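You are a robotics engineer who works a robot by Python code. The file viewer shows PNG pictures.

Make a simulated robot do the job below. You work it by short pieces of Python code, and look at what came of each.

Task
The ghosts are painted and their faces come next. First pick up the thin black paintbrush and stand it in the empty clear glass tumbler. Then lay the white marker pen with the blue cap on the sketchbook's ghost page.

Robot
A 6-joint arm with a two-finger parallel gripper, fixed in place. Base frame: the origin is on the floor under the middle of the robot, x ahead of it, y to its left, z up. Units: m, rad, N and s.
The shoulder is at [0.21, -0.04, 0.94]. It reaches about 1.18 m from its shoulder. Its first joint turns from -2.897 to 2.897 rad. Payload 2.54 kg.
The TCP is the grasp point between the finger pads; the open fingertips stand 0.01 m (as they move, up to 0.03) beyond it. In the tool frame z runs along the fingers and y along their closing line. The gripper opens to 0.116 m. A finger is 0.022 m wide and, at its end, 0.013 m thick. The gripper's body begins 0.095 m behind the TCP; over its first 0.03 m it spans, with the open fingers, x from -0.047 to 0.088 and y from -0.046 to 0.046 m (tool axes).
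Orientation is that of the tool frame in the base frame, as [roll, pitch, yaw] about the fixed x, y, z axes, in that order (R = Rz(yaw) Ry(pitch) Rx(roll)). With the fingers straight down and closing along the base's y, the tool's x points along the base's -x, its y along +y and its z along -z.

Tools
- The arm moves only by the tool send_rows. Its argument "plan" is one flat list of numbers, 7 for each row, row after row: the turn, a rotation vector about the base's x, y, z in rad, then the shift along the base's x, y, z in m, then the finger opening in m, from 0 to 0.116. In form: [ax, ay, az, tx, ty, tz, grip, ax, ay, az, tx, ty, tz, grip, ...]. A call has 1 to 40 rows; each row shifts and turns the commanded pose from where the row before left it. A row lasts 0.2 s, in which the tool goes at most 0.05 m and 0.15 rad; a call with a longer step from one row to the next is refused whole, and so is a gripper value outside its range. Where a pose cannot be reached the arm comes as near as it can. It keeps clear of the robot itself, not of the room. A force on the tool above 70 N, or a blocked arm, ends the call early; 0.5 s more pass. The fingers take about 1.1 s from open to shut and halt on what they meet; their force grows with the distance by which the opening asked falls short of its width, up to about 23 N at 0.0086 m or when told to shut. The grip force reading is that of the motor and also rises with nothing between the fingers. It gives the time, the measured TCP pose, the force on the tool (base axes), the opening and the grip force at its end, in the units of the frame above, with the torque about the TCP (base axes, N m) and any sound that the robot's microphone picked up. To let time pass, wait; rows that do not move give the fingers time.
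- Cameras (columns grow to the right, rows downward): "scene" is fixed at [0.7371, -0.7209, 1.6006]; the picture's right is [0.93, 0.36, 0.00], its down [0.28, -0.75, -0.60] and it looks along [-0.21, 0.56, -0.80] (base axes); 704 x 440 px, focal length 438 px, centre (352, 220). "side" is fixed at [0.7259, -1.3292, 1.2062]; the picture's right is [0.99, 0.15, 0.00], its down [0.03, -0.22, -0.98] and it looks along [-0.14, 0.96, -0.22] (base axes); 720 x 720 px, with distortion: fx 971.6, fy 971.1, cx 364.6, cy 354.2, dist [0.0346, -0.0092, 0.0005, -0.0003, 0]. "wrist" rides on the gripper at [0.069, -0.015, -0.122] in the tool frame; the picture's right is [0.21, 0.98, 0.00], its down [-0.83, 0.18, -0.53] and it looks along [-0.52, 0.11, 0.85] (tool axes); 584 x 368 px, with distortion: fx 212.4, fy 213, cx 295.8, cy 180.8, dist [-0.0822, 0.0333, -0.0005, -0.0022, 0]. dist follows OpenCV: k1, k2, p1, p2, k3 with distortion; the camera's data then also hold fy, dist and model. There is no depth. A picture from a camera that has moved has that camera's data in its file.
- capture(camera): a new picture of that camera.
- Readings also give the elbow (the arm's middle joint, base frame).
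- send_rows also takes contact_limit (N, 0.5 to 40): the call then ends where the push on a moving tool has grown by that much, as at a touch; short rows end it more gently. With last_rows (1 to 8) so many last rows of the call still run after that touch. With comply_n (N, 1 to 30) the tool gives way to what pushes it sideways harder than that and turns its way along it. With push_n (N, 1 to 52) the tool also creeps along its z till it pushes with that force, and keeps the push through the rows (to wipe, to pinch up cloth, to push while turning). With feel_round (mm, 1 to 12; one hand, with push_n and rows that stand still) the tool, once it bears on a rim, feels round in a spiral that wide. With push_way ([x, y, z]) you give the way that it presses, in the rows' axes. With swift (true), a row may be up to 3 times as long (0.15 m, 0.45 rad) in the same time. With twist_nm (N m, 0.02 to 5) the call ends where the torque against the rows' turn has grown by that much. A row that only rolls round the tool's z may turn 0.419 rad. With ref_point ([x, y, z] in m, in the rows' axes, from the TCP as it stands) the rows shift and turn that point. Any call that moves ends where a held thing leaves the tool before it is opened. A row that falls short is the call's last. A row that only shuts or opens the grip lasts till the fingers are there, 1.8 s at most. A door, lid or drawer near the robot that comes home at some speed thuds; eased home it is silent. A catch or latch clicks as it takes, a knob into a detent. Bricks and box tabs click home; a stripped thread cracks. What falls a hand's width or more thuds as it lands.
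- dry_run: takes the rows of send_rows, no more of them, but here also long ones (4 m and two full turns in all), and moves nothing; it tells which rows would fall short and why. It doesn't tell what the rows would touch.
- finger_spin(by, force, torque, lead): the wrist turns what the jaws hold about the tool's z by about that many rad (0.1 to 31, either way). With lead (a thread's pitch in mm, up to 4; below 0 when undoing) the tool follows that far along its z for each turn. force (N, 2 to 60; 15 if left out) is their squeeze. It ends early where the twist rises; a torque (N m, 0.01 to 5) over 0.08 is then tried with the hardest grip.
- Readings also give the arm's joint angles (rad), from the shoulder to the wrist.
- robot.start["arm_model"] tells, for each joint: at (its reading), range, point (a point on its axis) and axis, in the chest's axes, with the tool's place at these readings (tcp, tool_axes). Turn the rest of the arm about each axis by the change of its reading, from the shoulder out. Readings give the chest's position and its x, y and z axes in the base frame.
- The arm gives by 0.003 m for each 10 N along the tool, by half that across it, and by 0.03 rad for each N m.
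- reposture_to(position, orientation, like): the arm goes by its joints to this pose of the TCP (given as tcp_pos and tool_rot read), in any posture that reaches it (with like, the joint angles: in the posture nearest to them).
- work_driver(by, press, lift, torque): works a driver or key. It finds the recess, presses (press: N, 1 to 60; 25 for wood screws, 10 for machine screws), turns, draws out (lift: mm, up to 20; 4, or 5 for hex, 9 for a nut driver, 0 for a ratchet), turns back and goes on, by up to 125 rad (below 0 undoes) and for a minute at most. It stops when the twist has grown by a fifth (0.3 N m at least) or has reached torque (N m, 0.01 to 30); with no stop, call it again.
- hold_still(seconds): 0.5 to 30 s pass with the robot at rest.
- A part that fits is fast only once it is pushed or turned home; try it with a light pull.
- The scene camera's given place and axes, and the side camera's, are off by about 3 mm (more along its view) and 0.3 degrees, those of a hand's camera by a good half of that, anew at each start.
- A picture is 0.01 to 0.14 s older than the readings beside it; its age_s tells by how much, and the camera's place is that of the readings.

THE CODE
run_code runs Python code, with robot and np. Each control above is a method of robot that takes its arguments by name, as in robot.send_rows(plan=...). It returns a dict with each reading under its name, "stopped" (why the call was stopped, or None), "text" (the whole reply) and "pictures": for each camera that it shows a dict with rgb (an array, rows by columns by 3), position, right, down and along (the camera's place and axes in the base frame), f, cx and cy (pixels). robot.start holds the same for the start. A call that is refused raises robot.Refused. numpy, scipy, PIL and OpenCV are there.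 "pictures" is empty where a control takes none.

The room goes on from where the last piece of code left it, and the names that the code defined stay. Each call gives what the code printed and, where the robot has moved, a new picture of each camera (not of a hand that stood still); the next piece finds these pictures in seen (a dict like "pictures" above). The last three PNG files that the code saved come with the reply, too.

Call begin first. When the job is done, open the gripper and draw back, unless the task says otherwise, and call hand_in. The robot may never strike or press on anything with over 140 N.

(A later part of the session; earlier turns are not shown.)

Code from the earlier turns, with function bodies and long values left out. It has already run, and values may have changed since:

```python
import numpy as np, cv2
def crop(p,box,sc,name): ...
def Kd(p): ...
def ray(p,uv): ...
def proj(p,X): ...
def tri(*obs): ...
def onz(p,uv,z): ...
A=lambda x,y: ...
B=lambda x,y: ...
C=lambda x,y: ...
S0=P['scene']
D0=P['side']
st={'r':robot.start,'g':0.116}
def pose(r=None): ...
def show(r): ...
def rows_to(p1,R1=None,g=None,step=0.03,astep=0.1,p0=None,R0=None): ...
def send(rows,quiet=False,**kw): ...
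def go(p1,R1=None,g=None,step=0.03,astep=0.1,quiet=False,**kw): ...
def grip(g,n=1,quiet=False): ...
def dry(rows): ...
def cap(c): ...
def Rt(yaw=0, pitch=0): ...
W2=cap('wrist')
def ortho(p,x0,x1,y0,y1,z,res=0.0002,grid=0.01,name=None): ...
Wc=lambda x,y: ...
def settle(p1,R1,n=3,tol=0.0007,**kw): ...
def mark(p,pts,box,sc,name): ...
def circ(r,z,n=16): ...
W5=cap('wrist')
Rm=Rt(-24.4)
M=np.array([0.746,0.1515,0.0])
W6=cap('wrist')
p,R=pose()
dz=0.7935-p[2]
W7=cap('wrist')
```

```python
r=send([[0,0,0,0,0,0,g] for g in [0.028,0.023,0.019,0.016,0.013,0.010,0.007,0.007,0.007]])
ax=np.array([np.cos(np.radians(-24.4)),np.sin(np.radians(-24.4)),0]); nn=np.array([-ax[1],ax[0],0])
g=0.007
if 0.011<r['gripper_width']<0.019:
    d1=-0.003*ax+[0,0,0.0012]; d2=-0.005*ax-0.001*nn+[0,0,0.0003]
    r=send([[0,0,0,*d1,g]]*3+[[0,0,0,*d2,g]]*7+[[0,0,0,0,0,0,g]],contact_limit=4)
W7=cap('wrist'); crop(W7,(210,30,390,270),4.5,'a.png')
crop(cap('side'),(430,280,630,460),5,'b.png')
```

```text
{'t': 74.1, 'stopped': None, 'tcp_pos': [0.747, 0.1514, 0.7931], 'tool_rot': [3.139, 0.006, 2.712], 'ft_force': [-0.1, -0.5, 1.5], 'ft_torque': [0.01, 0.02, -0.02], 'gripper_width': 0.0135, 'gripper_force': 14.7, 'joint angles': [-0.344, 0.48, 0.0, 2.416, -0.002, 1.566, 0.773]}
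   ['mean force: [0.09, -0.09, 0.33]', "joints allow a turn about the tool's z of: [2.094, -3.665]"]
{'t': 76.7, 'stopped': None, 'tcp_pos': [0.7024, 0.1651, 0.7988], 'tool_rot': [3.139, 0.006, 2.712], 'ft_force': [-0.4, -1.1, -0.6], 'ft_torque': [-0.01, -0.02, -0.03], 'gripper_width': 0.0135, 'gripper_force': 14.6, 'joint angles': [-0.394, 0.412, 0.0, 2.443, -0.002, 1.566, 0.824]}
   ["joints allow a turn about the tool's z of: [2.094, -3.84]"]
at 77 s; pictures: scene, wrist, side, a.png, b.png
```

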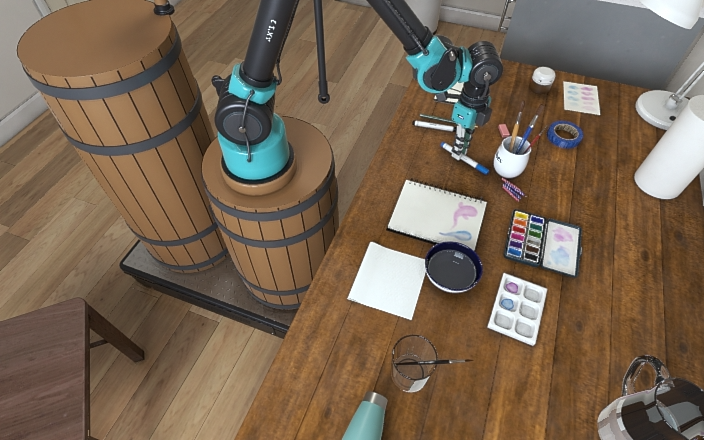

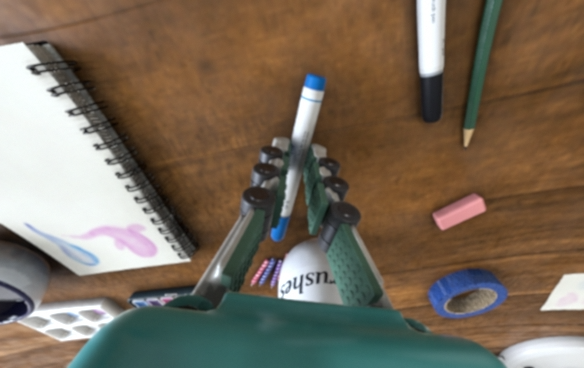

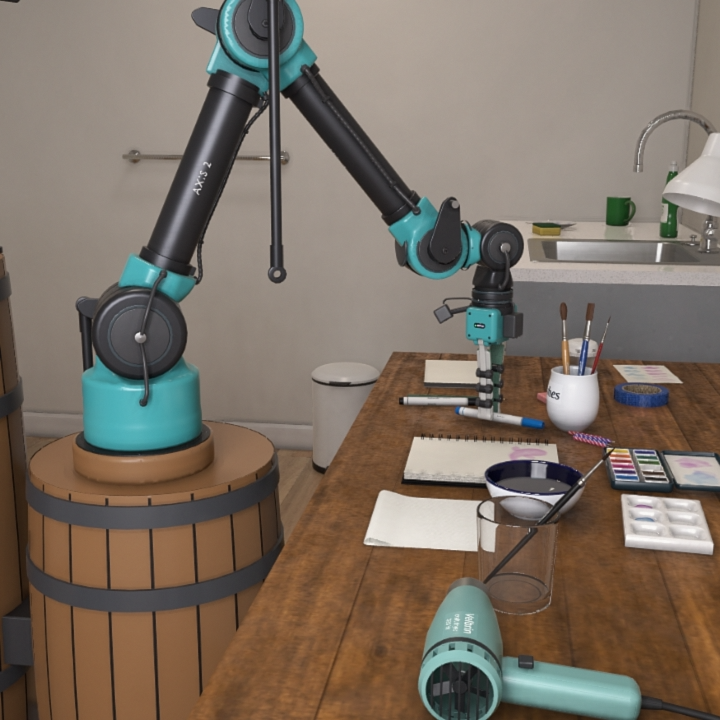

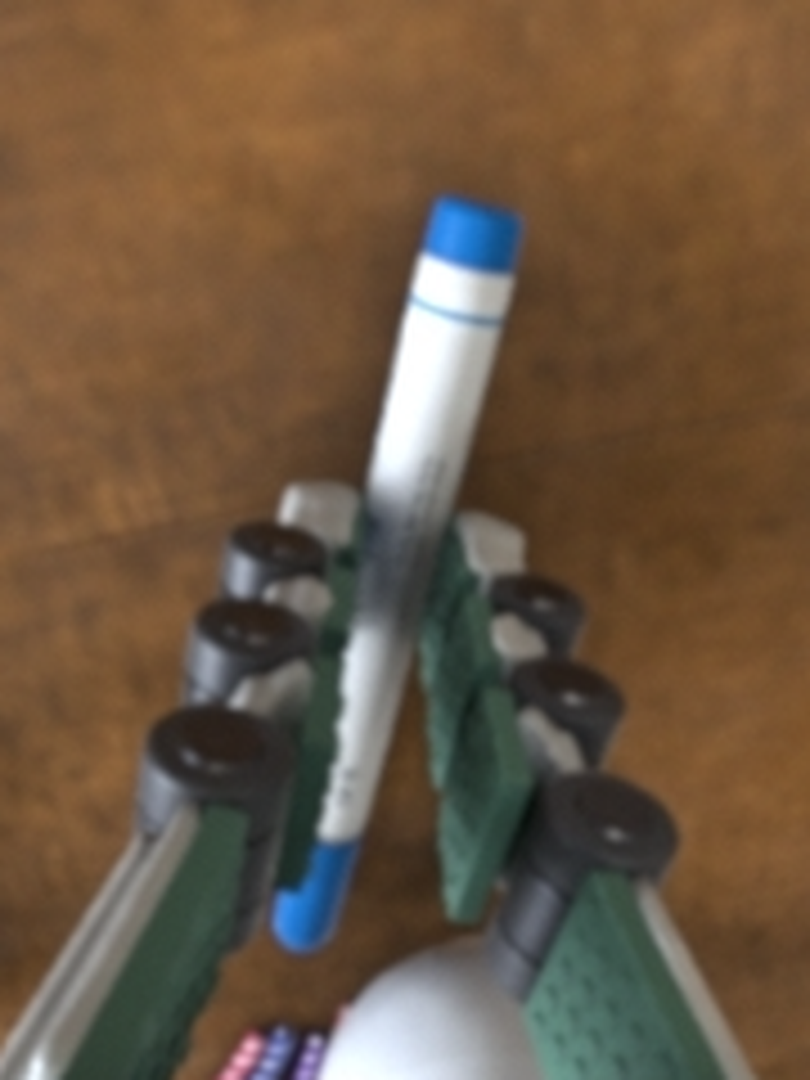

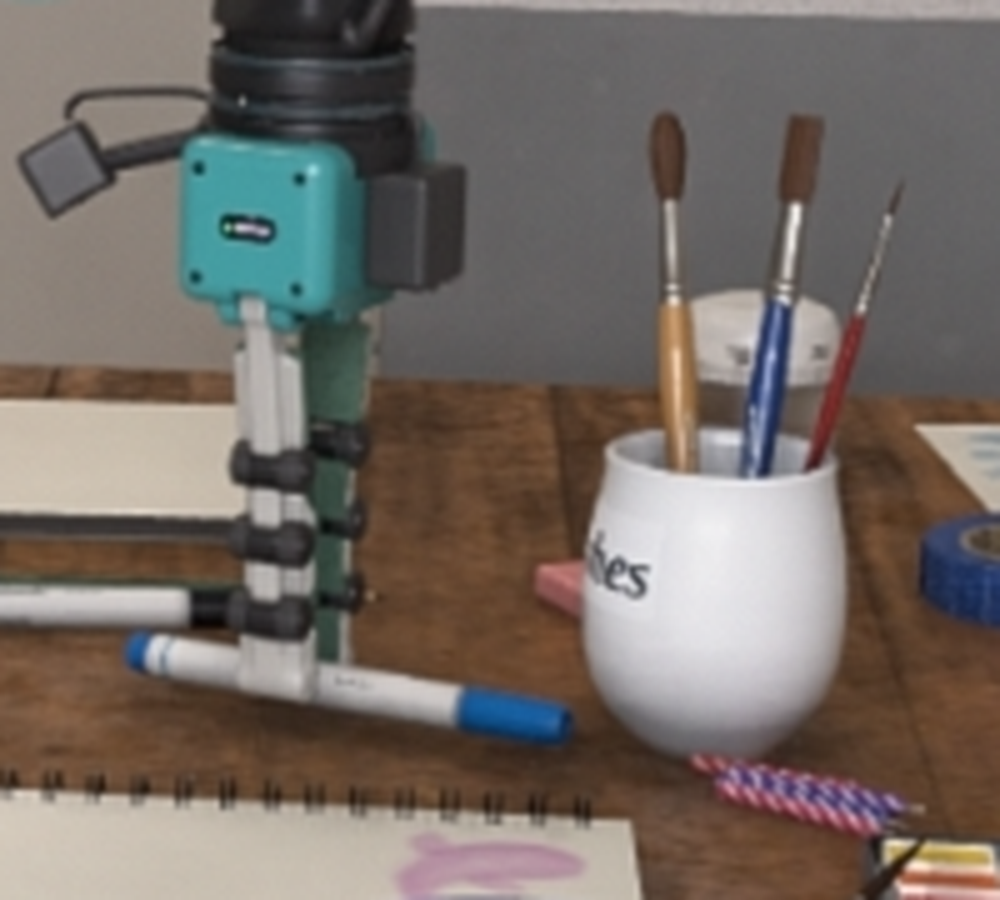

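```python
p,R=pose()
go(p+[-0.005,-0.005,0.07],R,step=0.012,quiet=True)
r=go([0.66,-0.055,0.87],Rt(0),step=0.02,astep=0.06)
ortho(W2,0.57,0.83,-0.15,0.05,0.777,res=0.00025,name='a.png')
ortho(S0,0.57,0.83,-0.15,0.05,0.777,res=0.00025,name='b.png');
```

```text
{'t': 81.5, 'stopped': None, 'tcp_pos': [0.6616, -0.0557, 0.8708], 'tool_rot': [-3.14, -0.001, 3.137], 'ft_force': [0.5, -0.1, -0.9], 'ft_torque': [-0.02, 0.01, 0.0], 'gripper_width': 0.0135, 'gripper_force': 14.7, 'joint angles': [0.035, 0.131, 0.0, 2.306, 0.0, 1.571, -0.031]}
   ["joints allow a turn about the tool's z of: [2.967, -2.967]"]
at 82 s; pictures: scene, wrist, side, a.png, b.png
```

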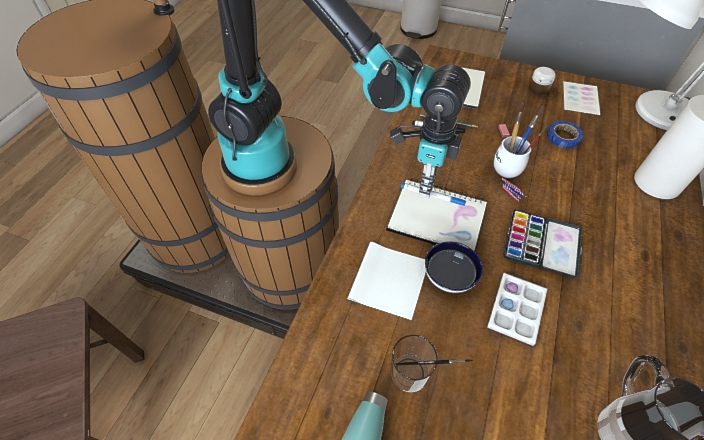

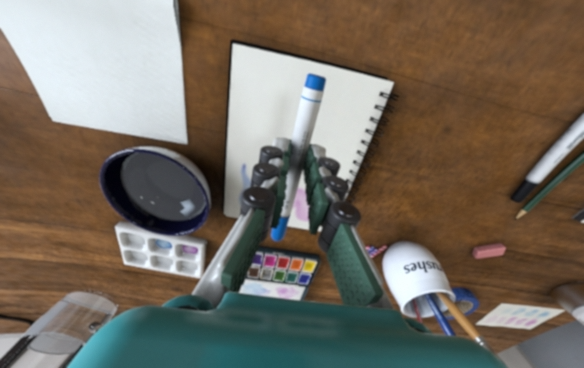

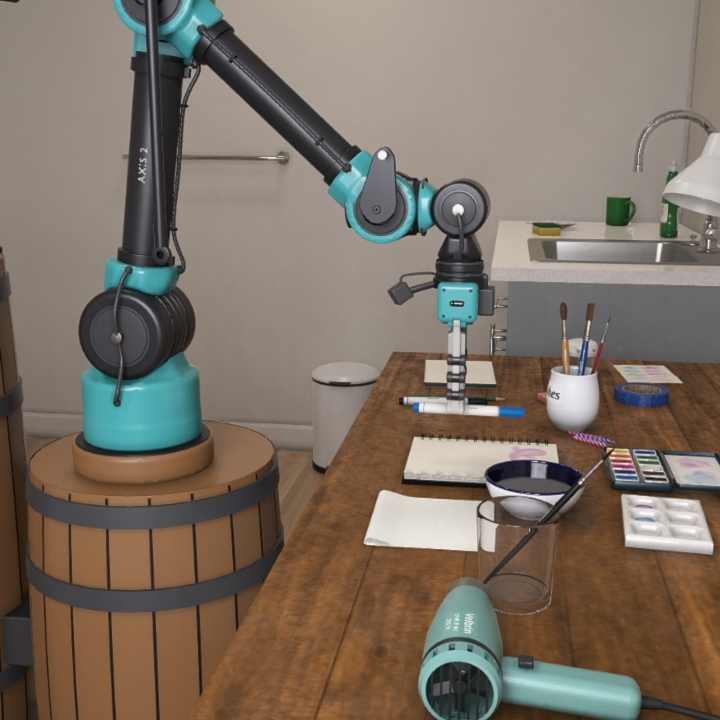

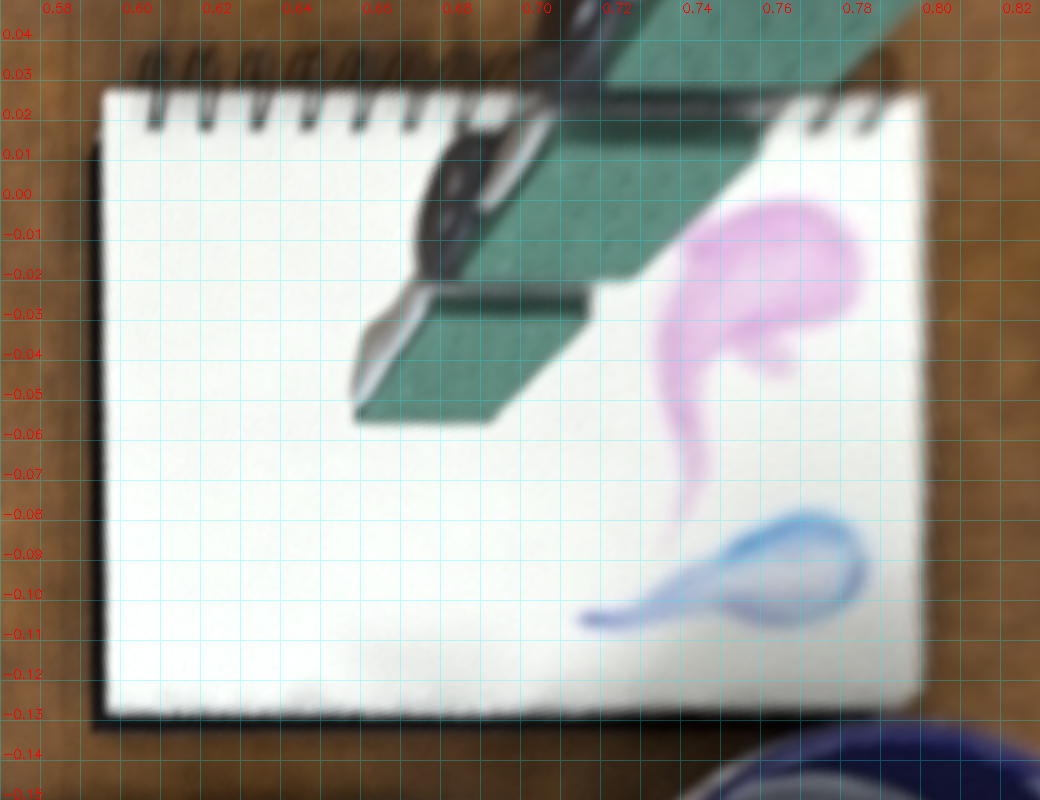

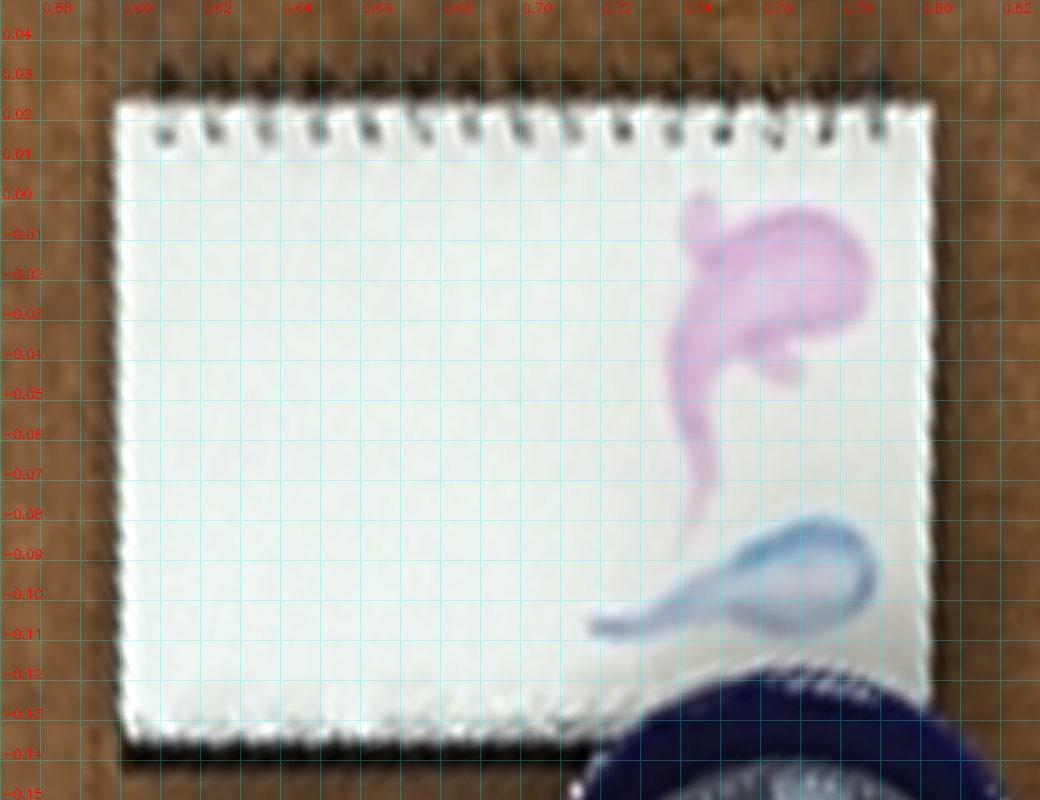

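```python
Rl=Rt(40)
T=np.array([0.659,-0.066,0.825])
go(T+[0,0,0.02],Rl,step=0.01,astep=0.07,quiet=True)
go(T,Rl,step=0.006,quiet=True)
settle(T,Rl,n=2)
r=send([[0,0,0,0,0,-0.002,g]]*4+[[0,0,0,0,0,-0.0008,g]]*20,contact_limit=2.2)
r=robot.hold_still(seconds=0.6); st['r']=r; show(r)
W7=cap('wrist'); crop(W7,(160,0,460,270),3.5,'a.png')
crop(cap('side'),(390,380,590,500),6,'b.png')
```

```text
{'t': 86.7, 'stopped': None, 'tcp_pos': [0.6599, -0.0654, 0.826], 'tool_rot': [3.141, -0.001, -2.437], 'ft_force': [0.8, 0.3, -1.0], 'ft_torque': [-0.02, 0.03, -0.01], 'gripper_width': 0.0135, 'gripper_force': 14.1, 'joint angles': [0.056, 0.22, 0.0, 2.445, -0.002, 1.571, -0.763]}
   ["joints allow a turn about the tool's z of: [3.665, -2.094]"]
{'t': 90.4, 'stopped': "stopped in row 16: the force on the tool changed by as much as was asked; the commanded pose now lies on the row's line, as far along as the tool got", 'tcp_pos': [0.6604, -0.0639, 0.8098], 'tool_rot': [3.141, -0.003, -2.437], 'ft_force': [0.1, -0.3, 1.1], 'ft_torque': [0.0, -0.04, -0.06], 'gripper_width': 0.0135, 'gripper_force': 14.7, 'joint angles': [0.054, 0.255, 0.0, 2.494, -0.002, 1.571, -0.761]}
   ["joints allow a turn about the tool's z of: [3.665, -2.094]", "stopped in row 16: the force on the tool changed by as much as was asked; the commanded pose now lies on the row's line, as far along as the tool got"]
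{'t': 91.0, 'stopped': None, 'tcp_pos': [0.6604, -0.064, 0.8097], 'tool_rot': [3.141, -0.001, -2.437], 'ft_force': [-0.7, -0.9, 0.8], 'ft_torque': [0.05, -0.04, 0.02], 'gripper_width': 0.0135, 'gripper_force': 14.4, 'joint angles': [0.056, 0.255, 0.0, 2.496, 0.0, 1.571, -0.761]}
   ['mean force: [0.3, -0.03, 0.88]']
at 91 s; pictures: scene, wrist, side, a.png, b.png
```

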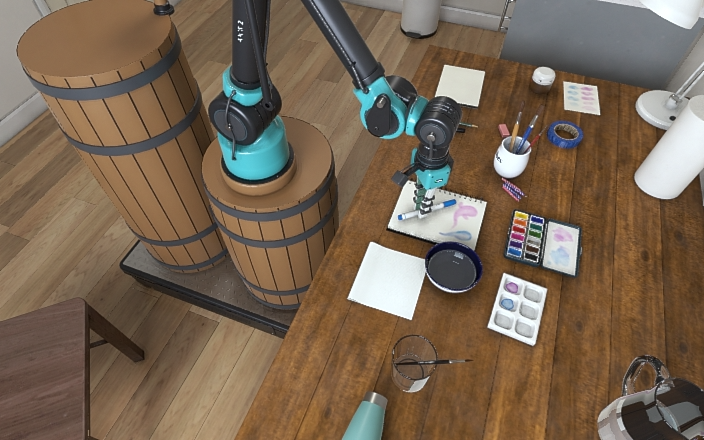

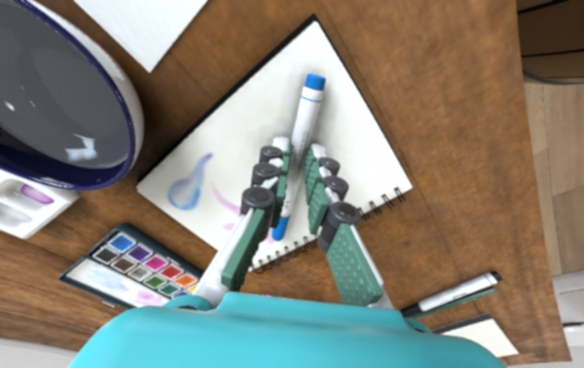

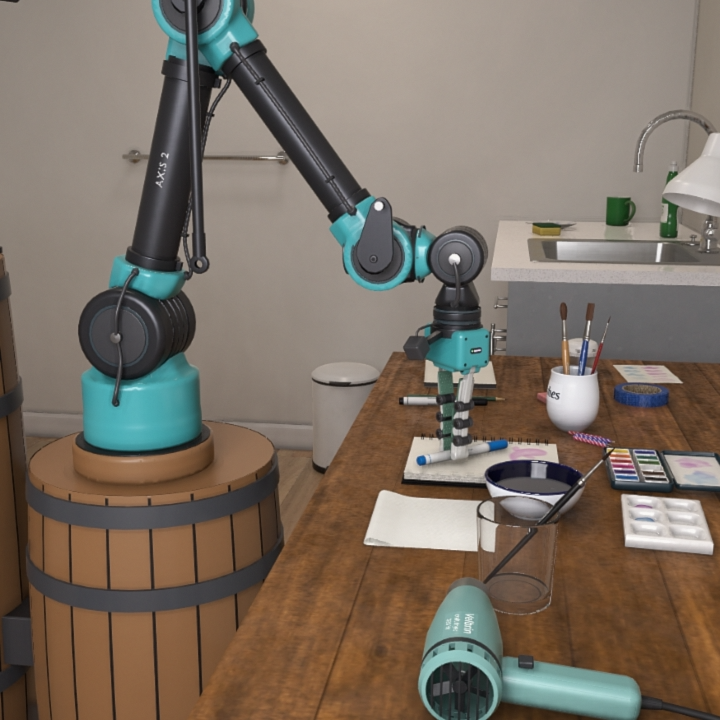

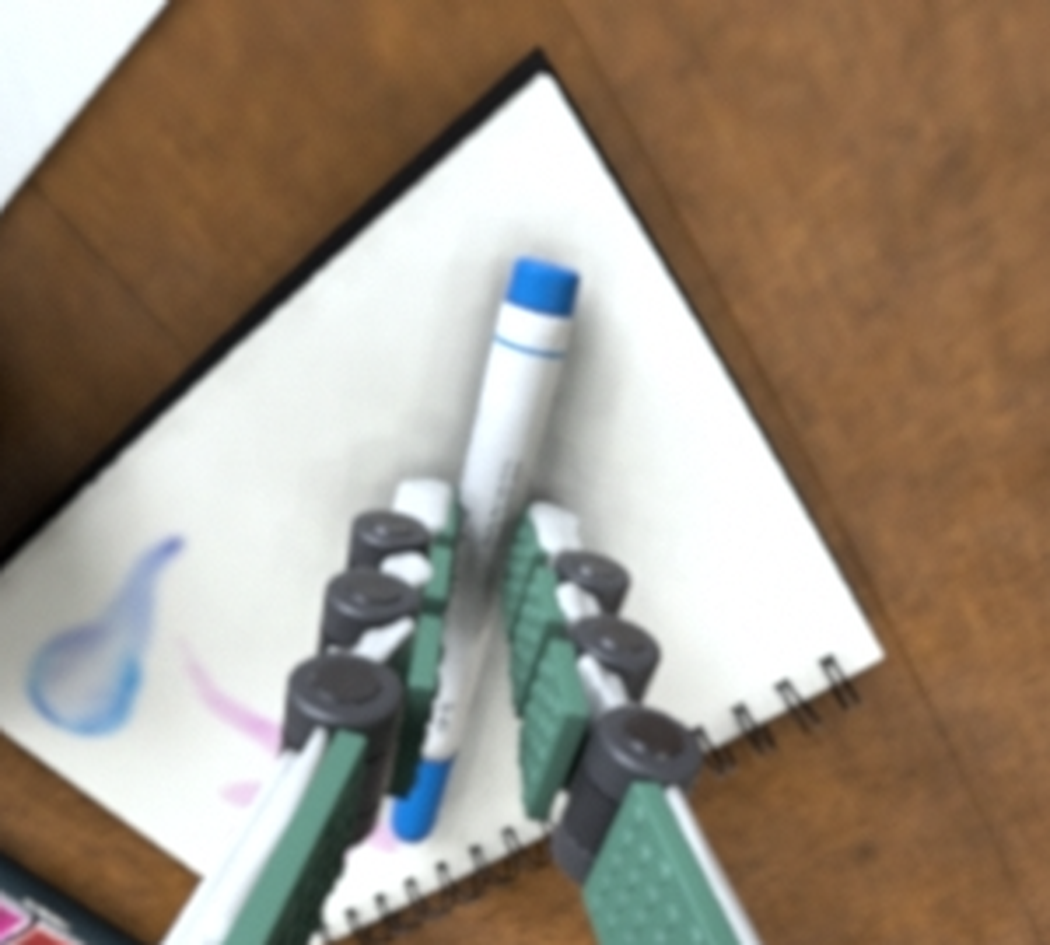

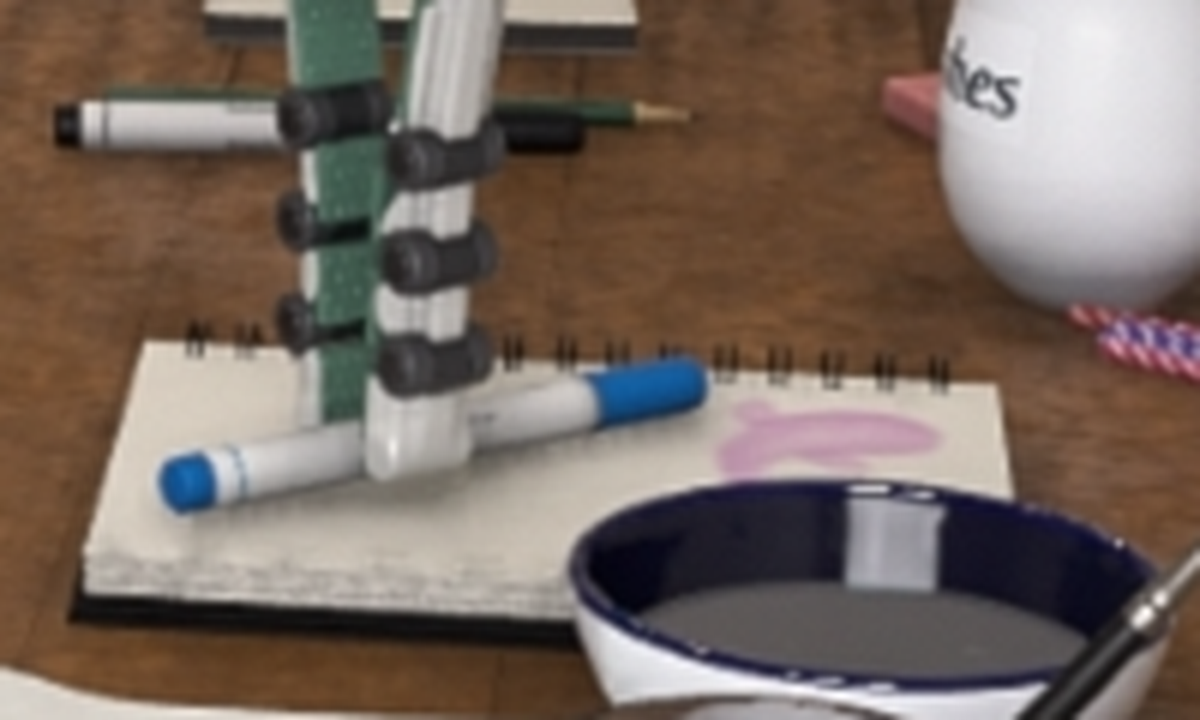

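```python
r=send([[0,0,0,0,0,0,0.013]]*3+[[0,0,0,0,0,0,0.017]]*4)
r=robot.hold_still(seconds=1.0); st['r']=r
r=send([[0,0,0,0,0,0,0.022]]*3+[[0,0,0,0,0,0,0.03]]*3)
Wa=cap('wrist')
r=robot.hold_still(seconds=2.0); st['r']=r; show(r)
Wb=cap('wrist')
crop(np.hstack([Wa['rgb'][40:260,230:370],Wb['rgb'][40:260,230:370]]),(0,0,280,220),4,'a.png')
```

```text
{'t': 92.5, 'stopped': None, 'tcp_pos': [0.6609, -0.0642, 0.8101], 'tool_rot': [3.139, -0.001, -2.437], 'ft_force': [-0.5, 0.0, 0.6], 'ft_torque': [-0.01, 0.0, 0.0], 'gripper_width': 0.0166, 'gripper_force': 0.2, 'joint angles': [0.056, 0.257, 0.0, 2.492, 0.002, 1.571, -0.763]}
   ['mean force: [0.09, 0.13, 0.09]', "joints allow a turn about the tool's z of: [3.665, -2.094]"]
{'t': 95.7, 'stopped': None, 'tcp_pos': [0.6609, -0.064, 0.8097], 'tool_rot': [-3.137, -0.004, -2.438], 'ft_force': [-0.9, -0.4, -0.1], 'ft_torque': [0.02, 0.0, 0.0], 'gripper_width': 0.03, 'gripper_force': 0.1, 'joint angles': [0.052, 0.257, 0.0, 2.496, -0.007, 1.569, -0.757]}
   ['mean force: [0.12, 0.09, 0.0]', "joints allow a turn about the tool's z of: [3.665, -2.094]"]
{'t': 97.7, 'stopped': None, 'tcp_pos': [0.6609, -0.064, 0.8097], 'tool_rot': [-3.137, -0.003, -2.435], 'ft_force': [-0.9, 0.4, -0.4], 'ft_torque': [0.01, -0.05, 0.02], 'gripper_width': 0.03, 'gripper_force': 0.0, 'joint angles': [0.052, 0.257, 0.0, 2.496, -0.007, 1.569, -0.757]}
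   ['mean force: [0.06, 0.18, -0.1]']
at 98 s; pictures: scene, wrist, side, a.png
```

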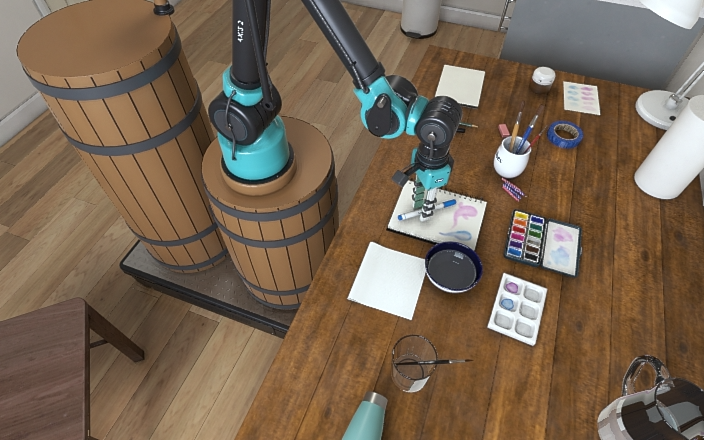

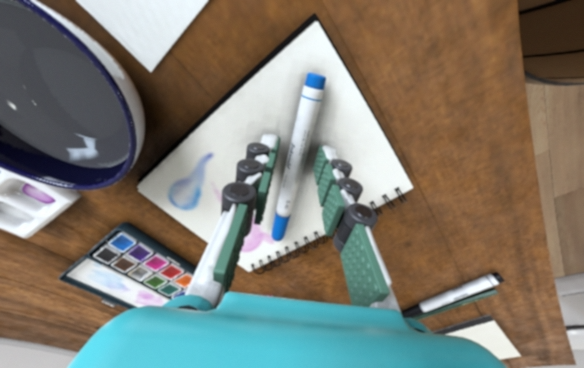

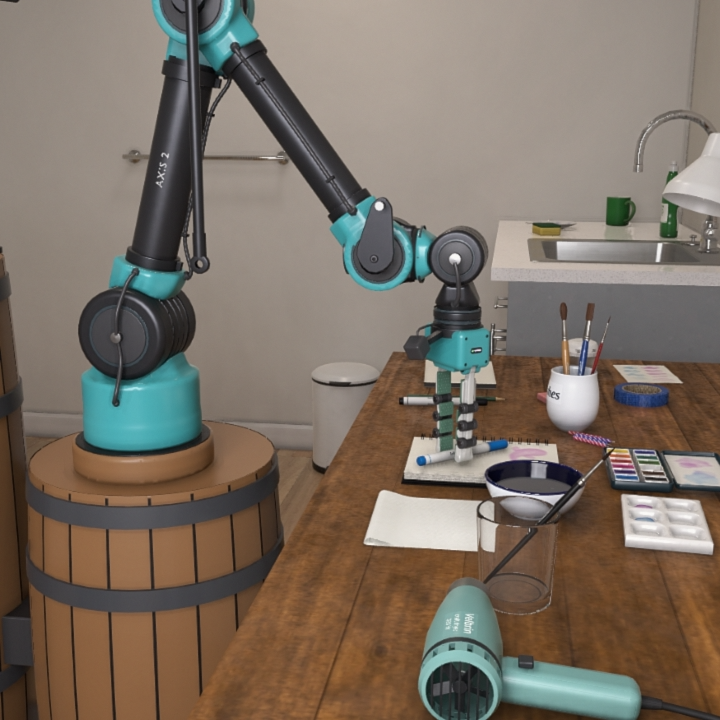

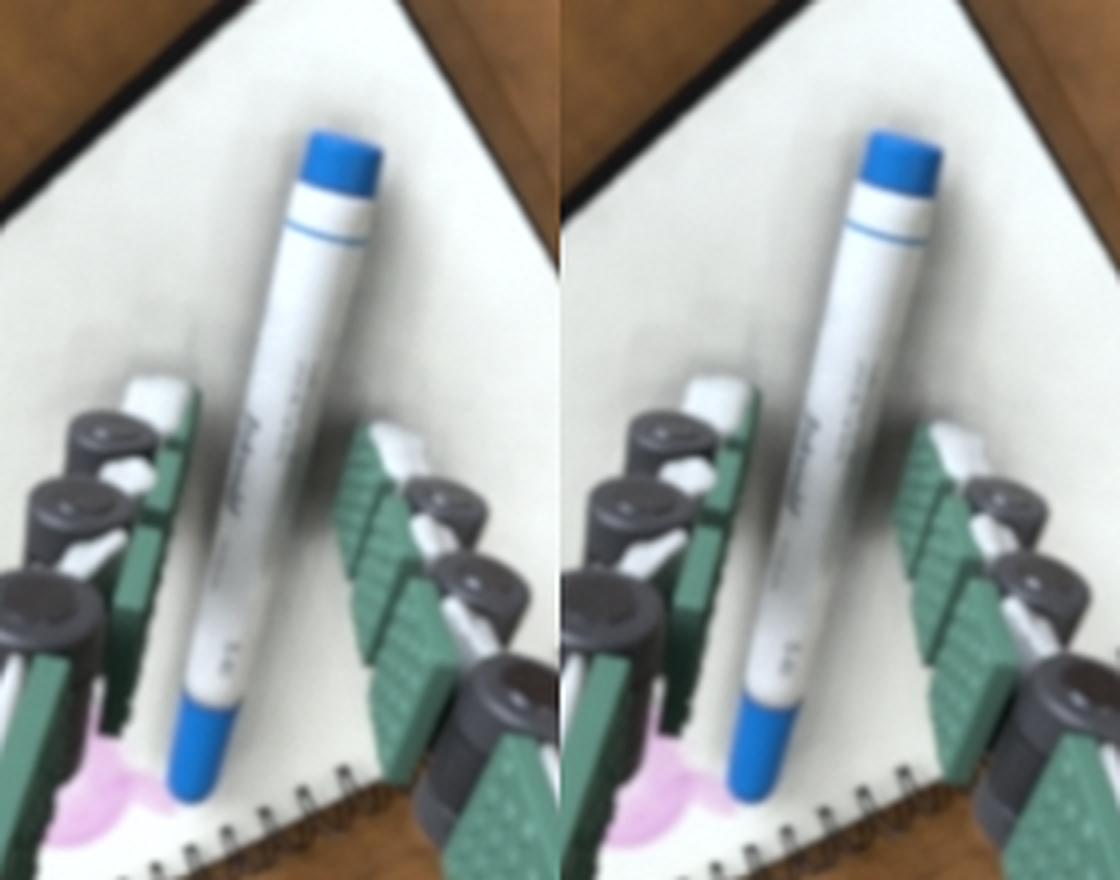

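```python
p,R=pose()
go(p+[0,0,0.04],R,step=0.006,quiet=True)
go(p+[0,0,0.18],R,step=0.025,quiet=True)
go([0.55,-0.2,1.10],Rt(0),g=0.116,step=0.03,quiet=True)
go([0.40,-0.33,1.13],Rt(0),g=0.116,step=0.03,quiet=True)
r=robot.hold_still(seconds=5); st['r']=r; show(r)
S=cap('scene');D=cap('side')
crop(np.hstack([S0['rgb'][50:440,330:660],S['rgb'][50:440,330:660]]),(0,0,660,390),2.2,'a.png')
crop(D,(330,290,720,640),3.2,'b.png')
df=np.abs(S['rgb'].astype(int)-S0['rgb']).max(2); crop(np.clip(df*3,0,255).astype('u1'),(300,30,704,440),2.2,'c.png')
```

```text
{'t': 110.2, 'stopped': None, 'tcp_pos': [0.3999, -0.3305, 1.1288], 'tool_rot': [-3.134, -0.005, 3.141], 'ft_force': [-0.3, -0.3, 0.5], 'ft_torque': [-0.04, -0.01, -0.01], 'gripper_width': 0.1158, 'gripper_force': 0.0, 'joint angles': [0.988, -0.342, 0.0, 1.532, -0.007, 1.567, -0.988]}
   ['mean force: [0.03, -0.02, 0.07]']
at 110 s; pictures: scene, wrist, side, a.png, b.png, c.png
```

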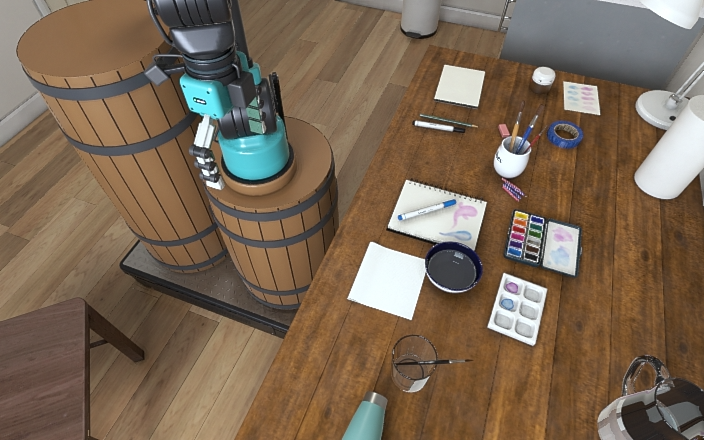

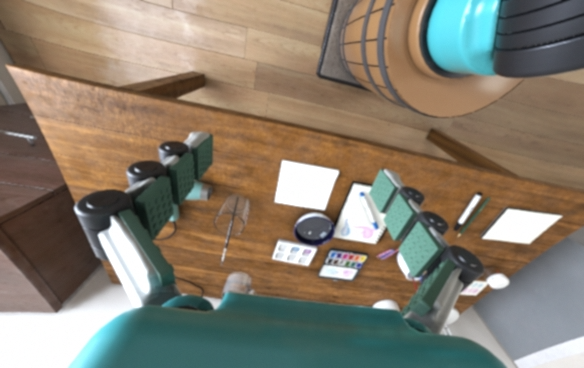

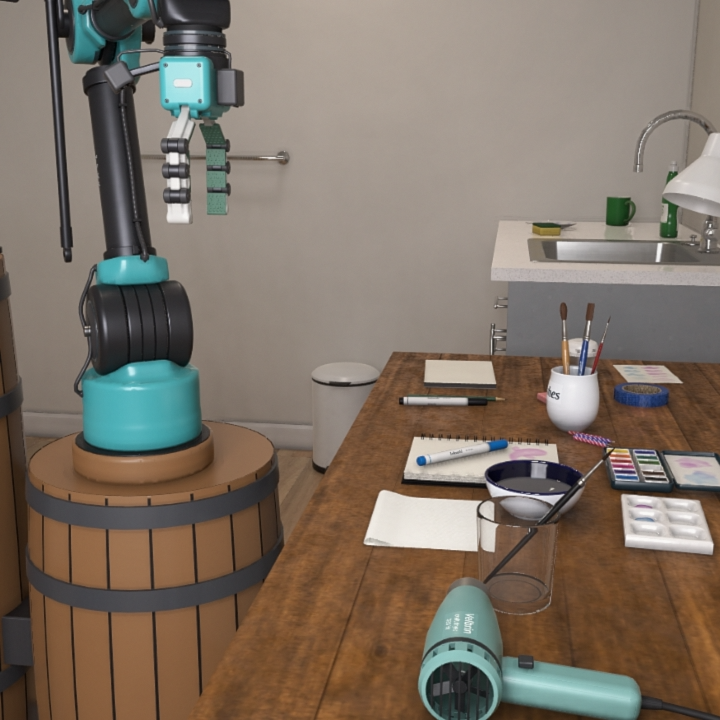

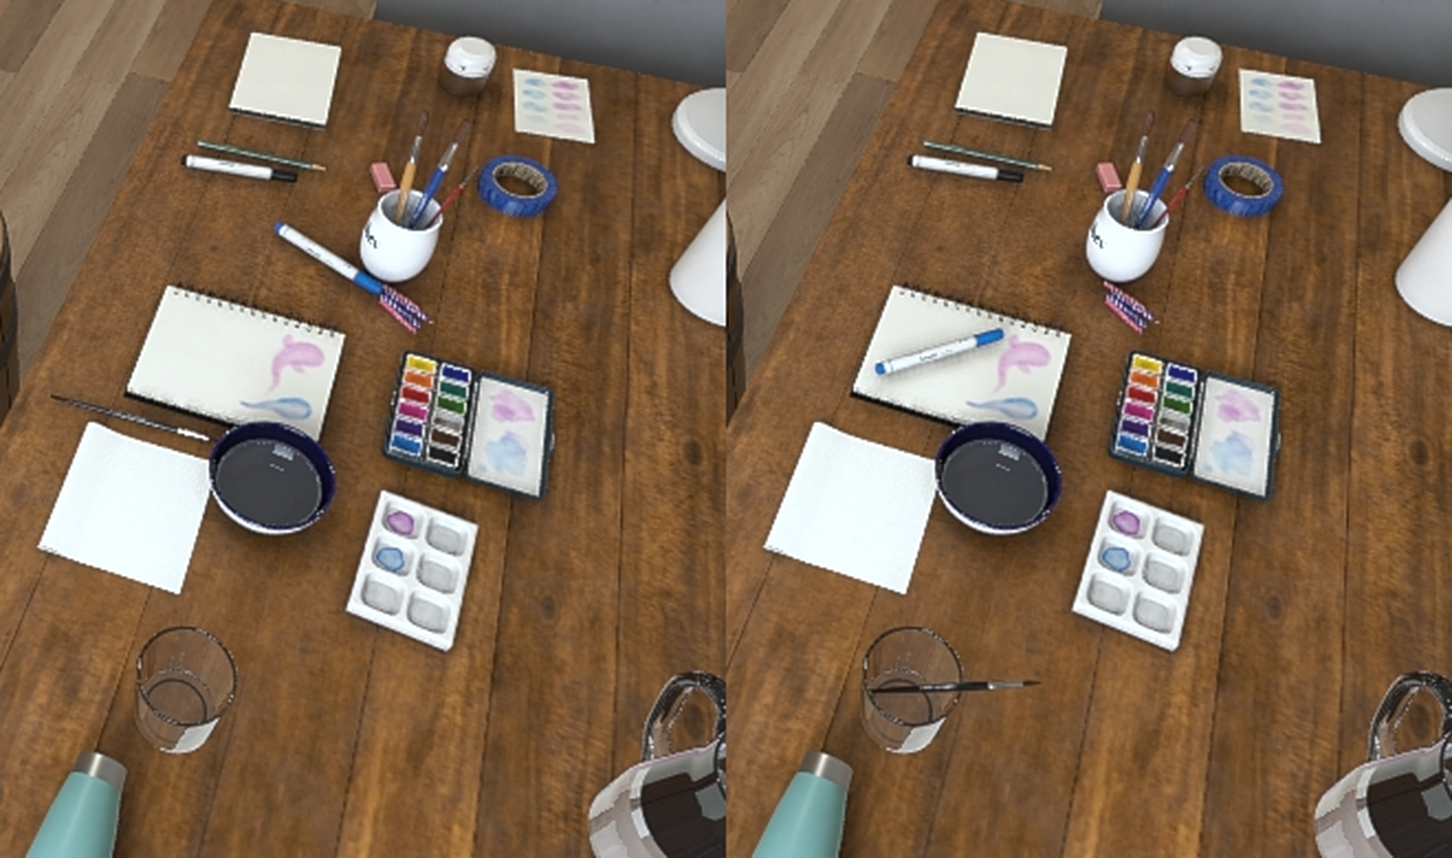

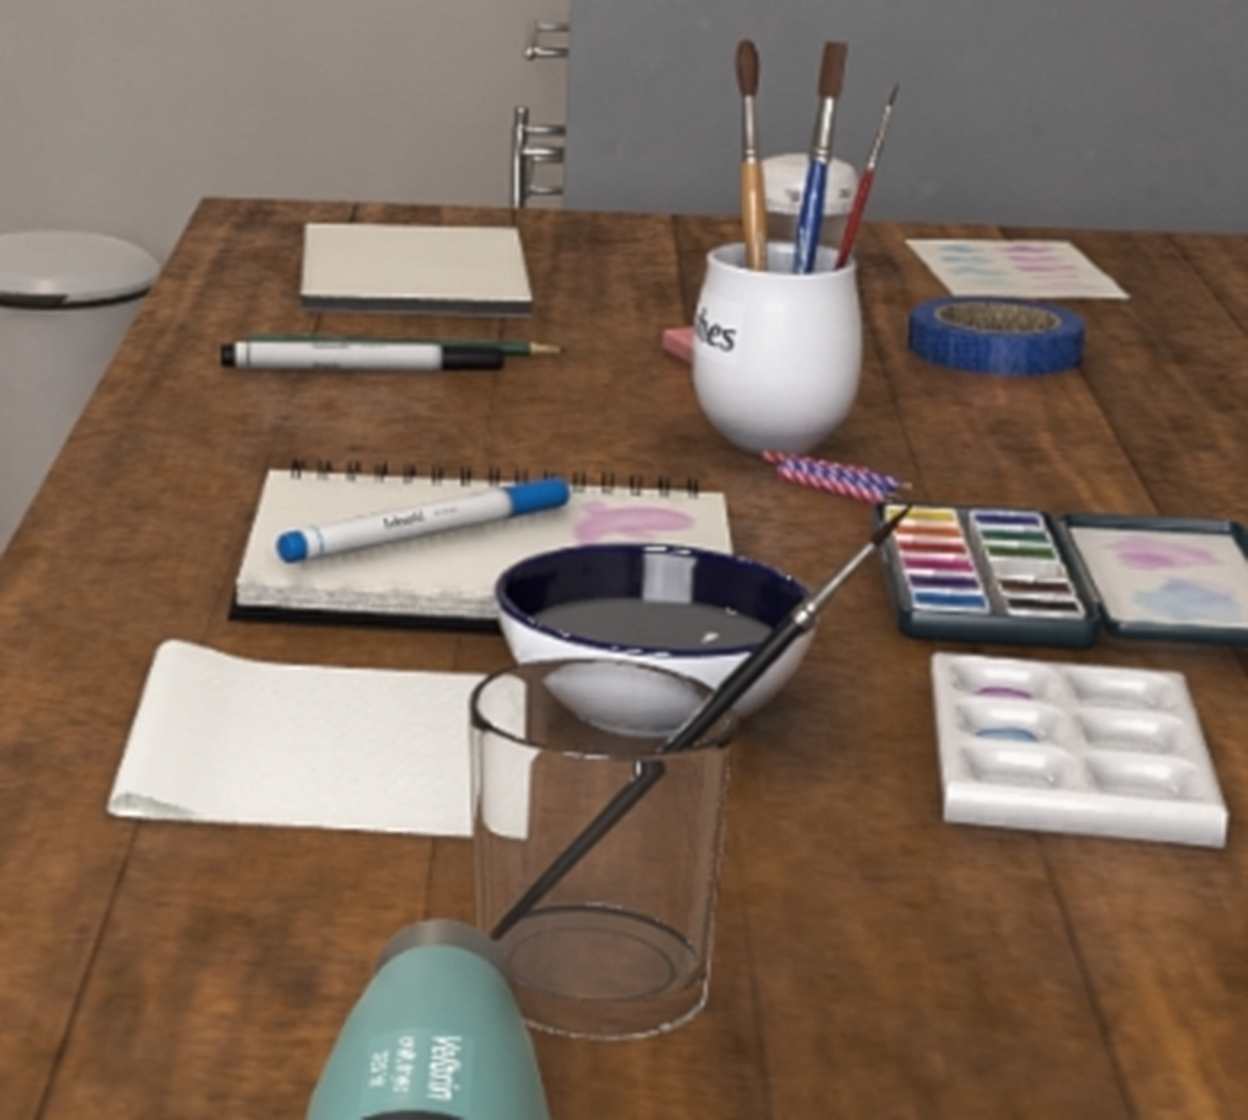

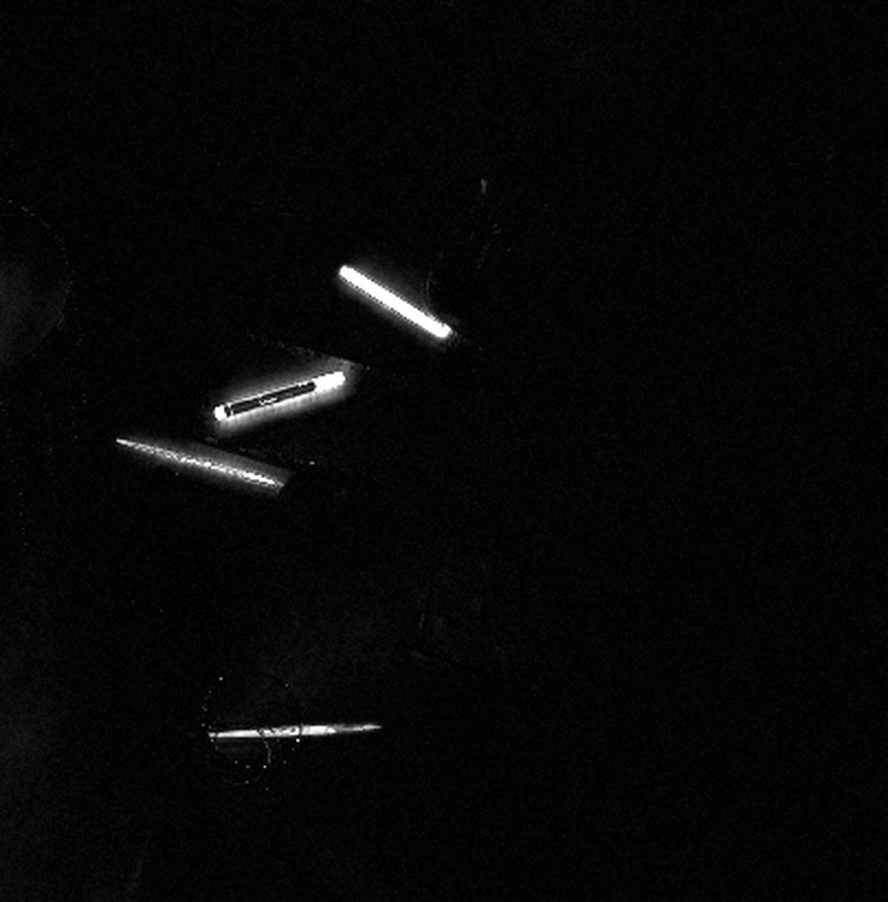

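Request:
hand_in()

```text
Handed in.
```

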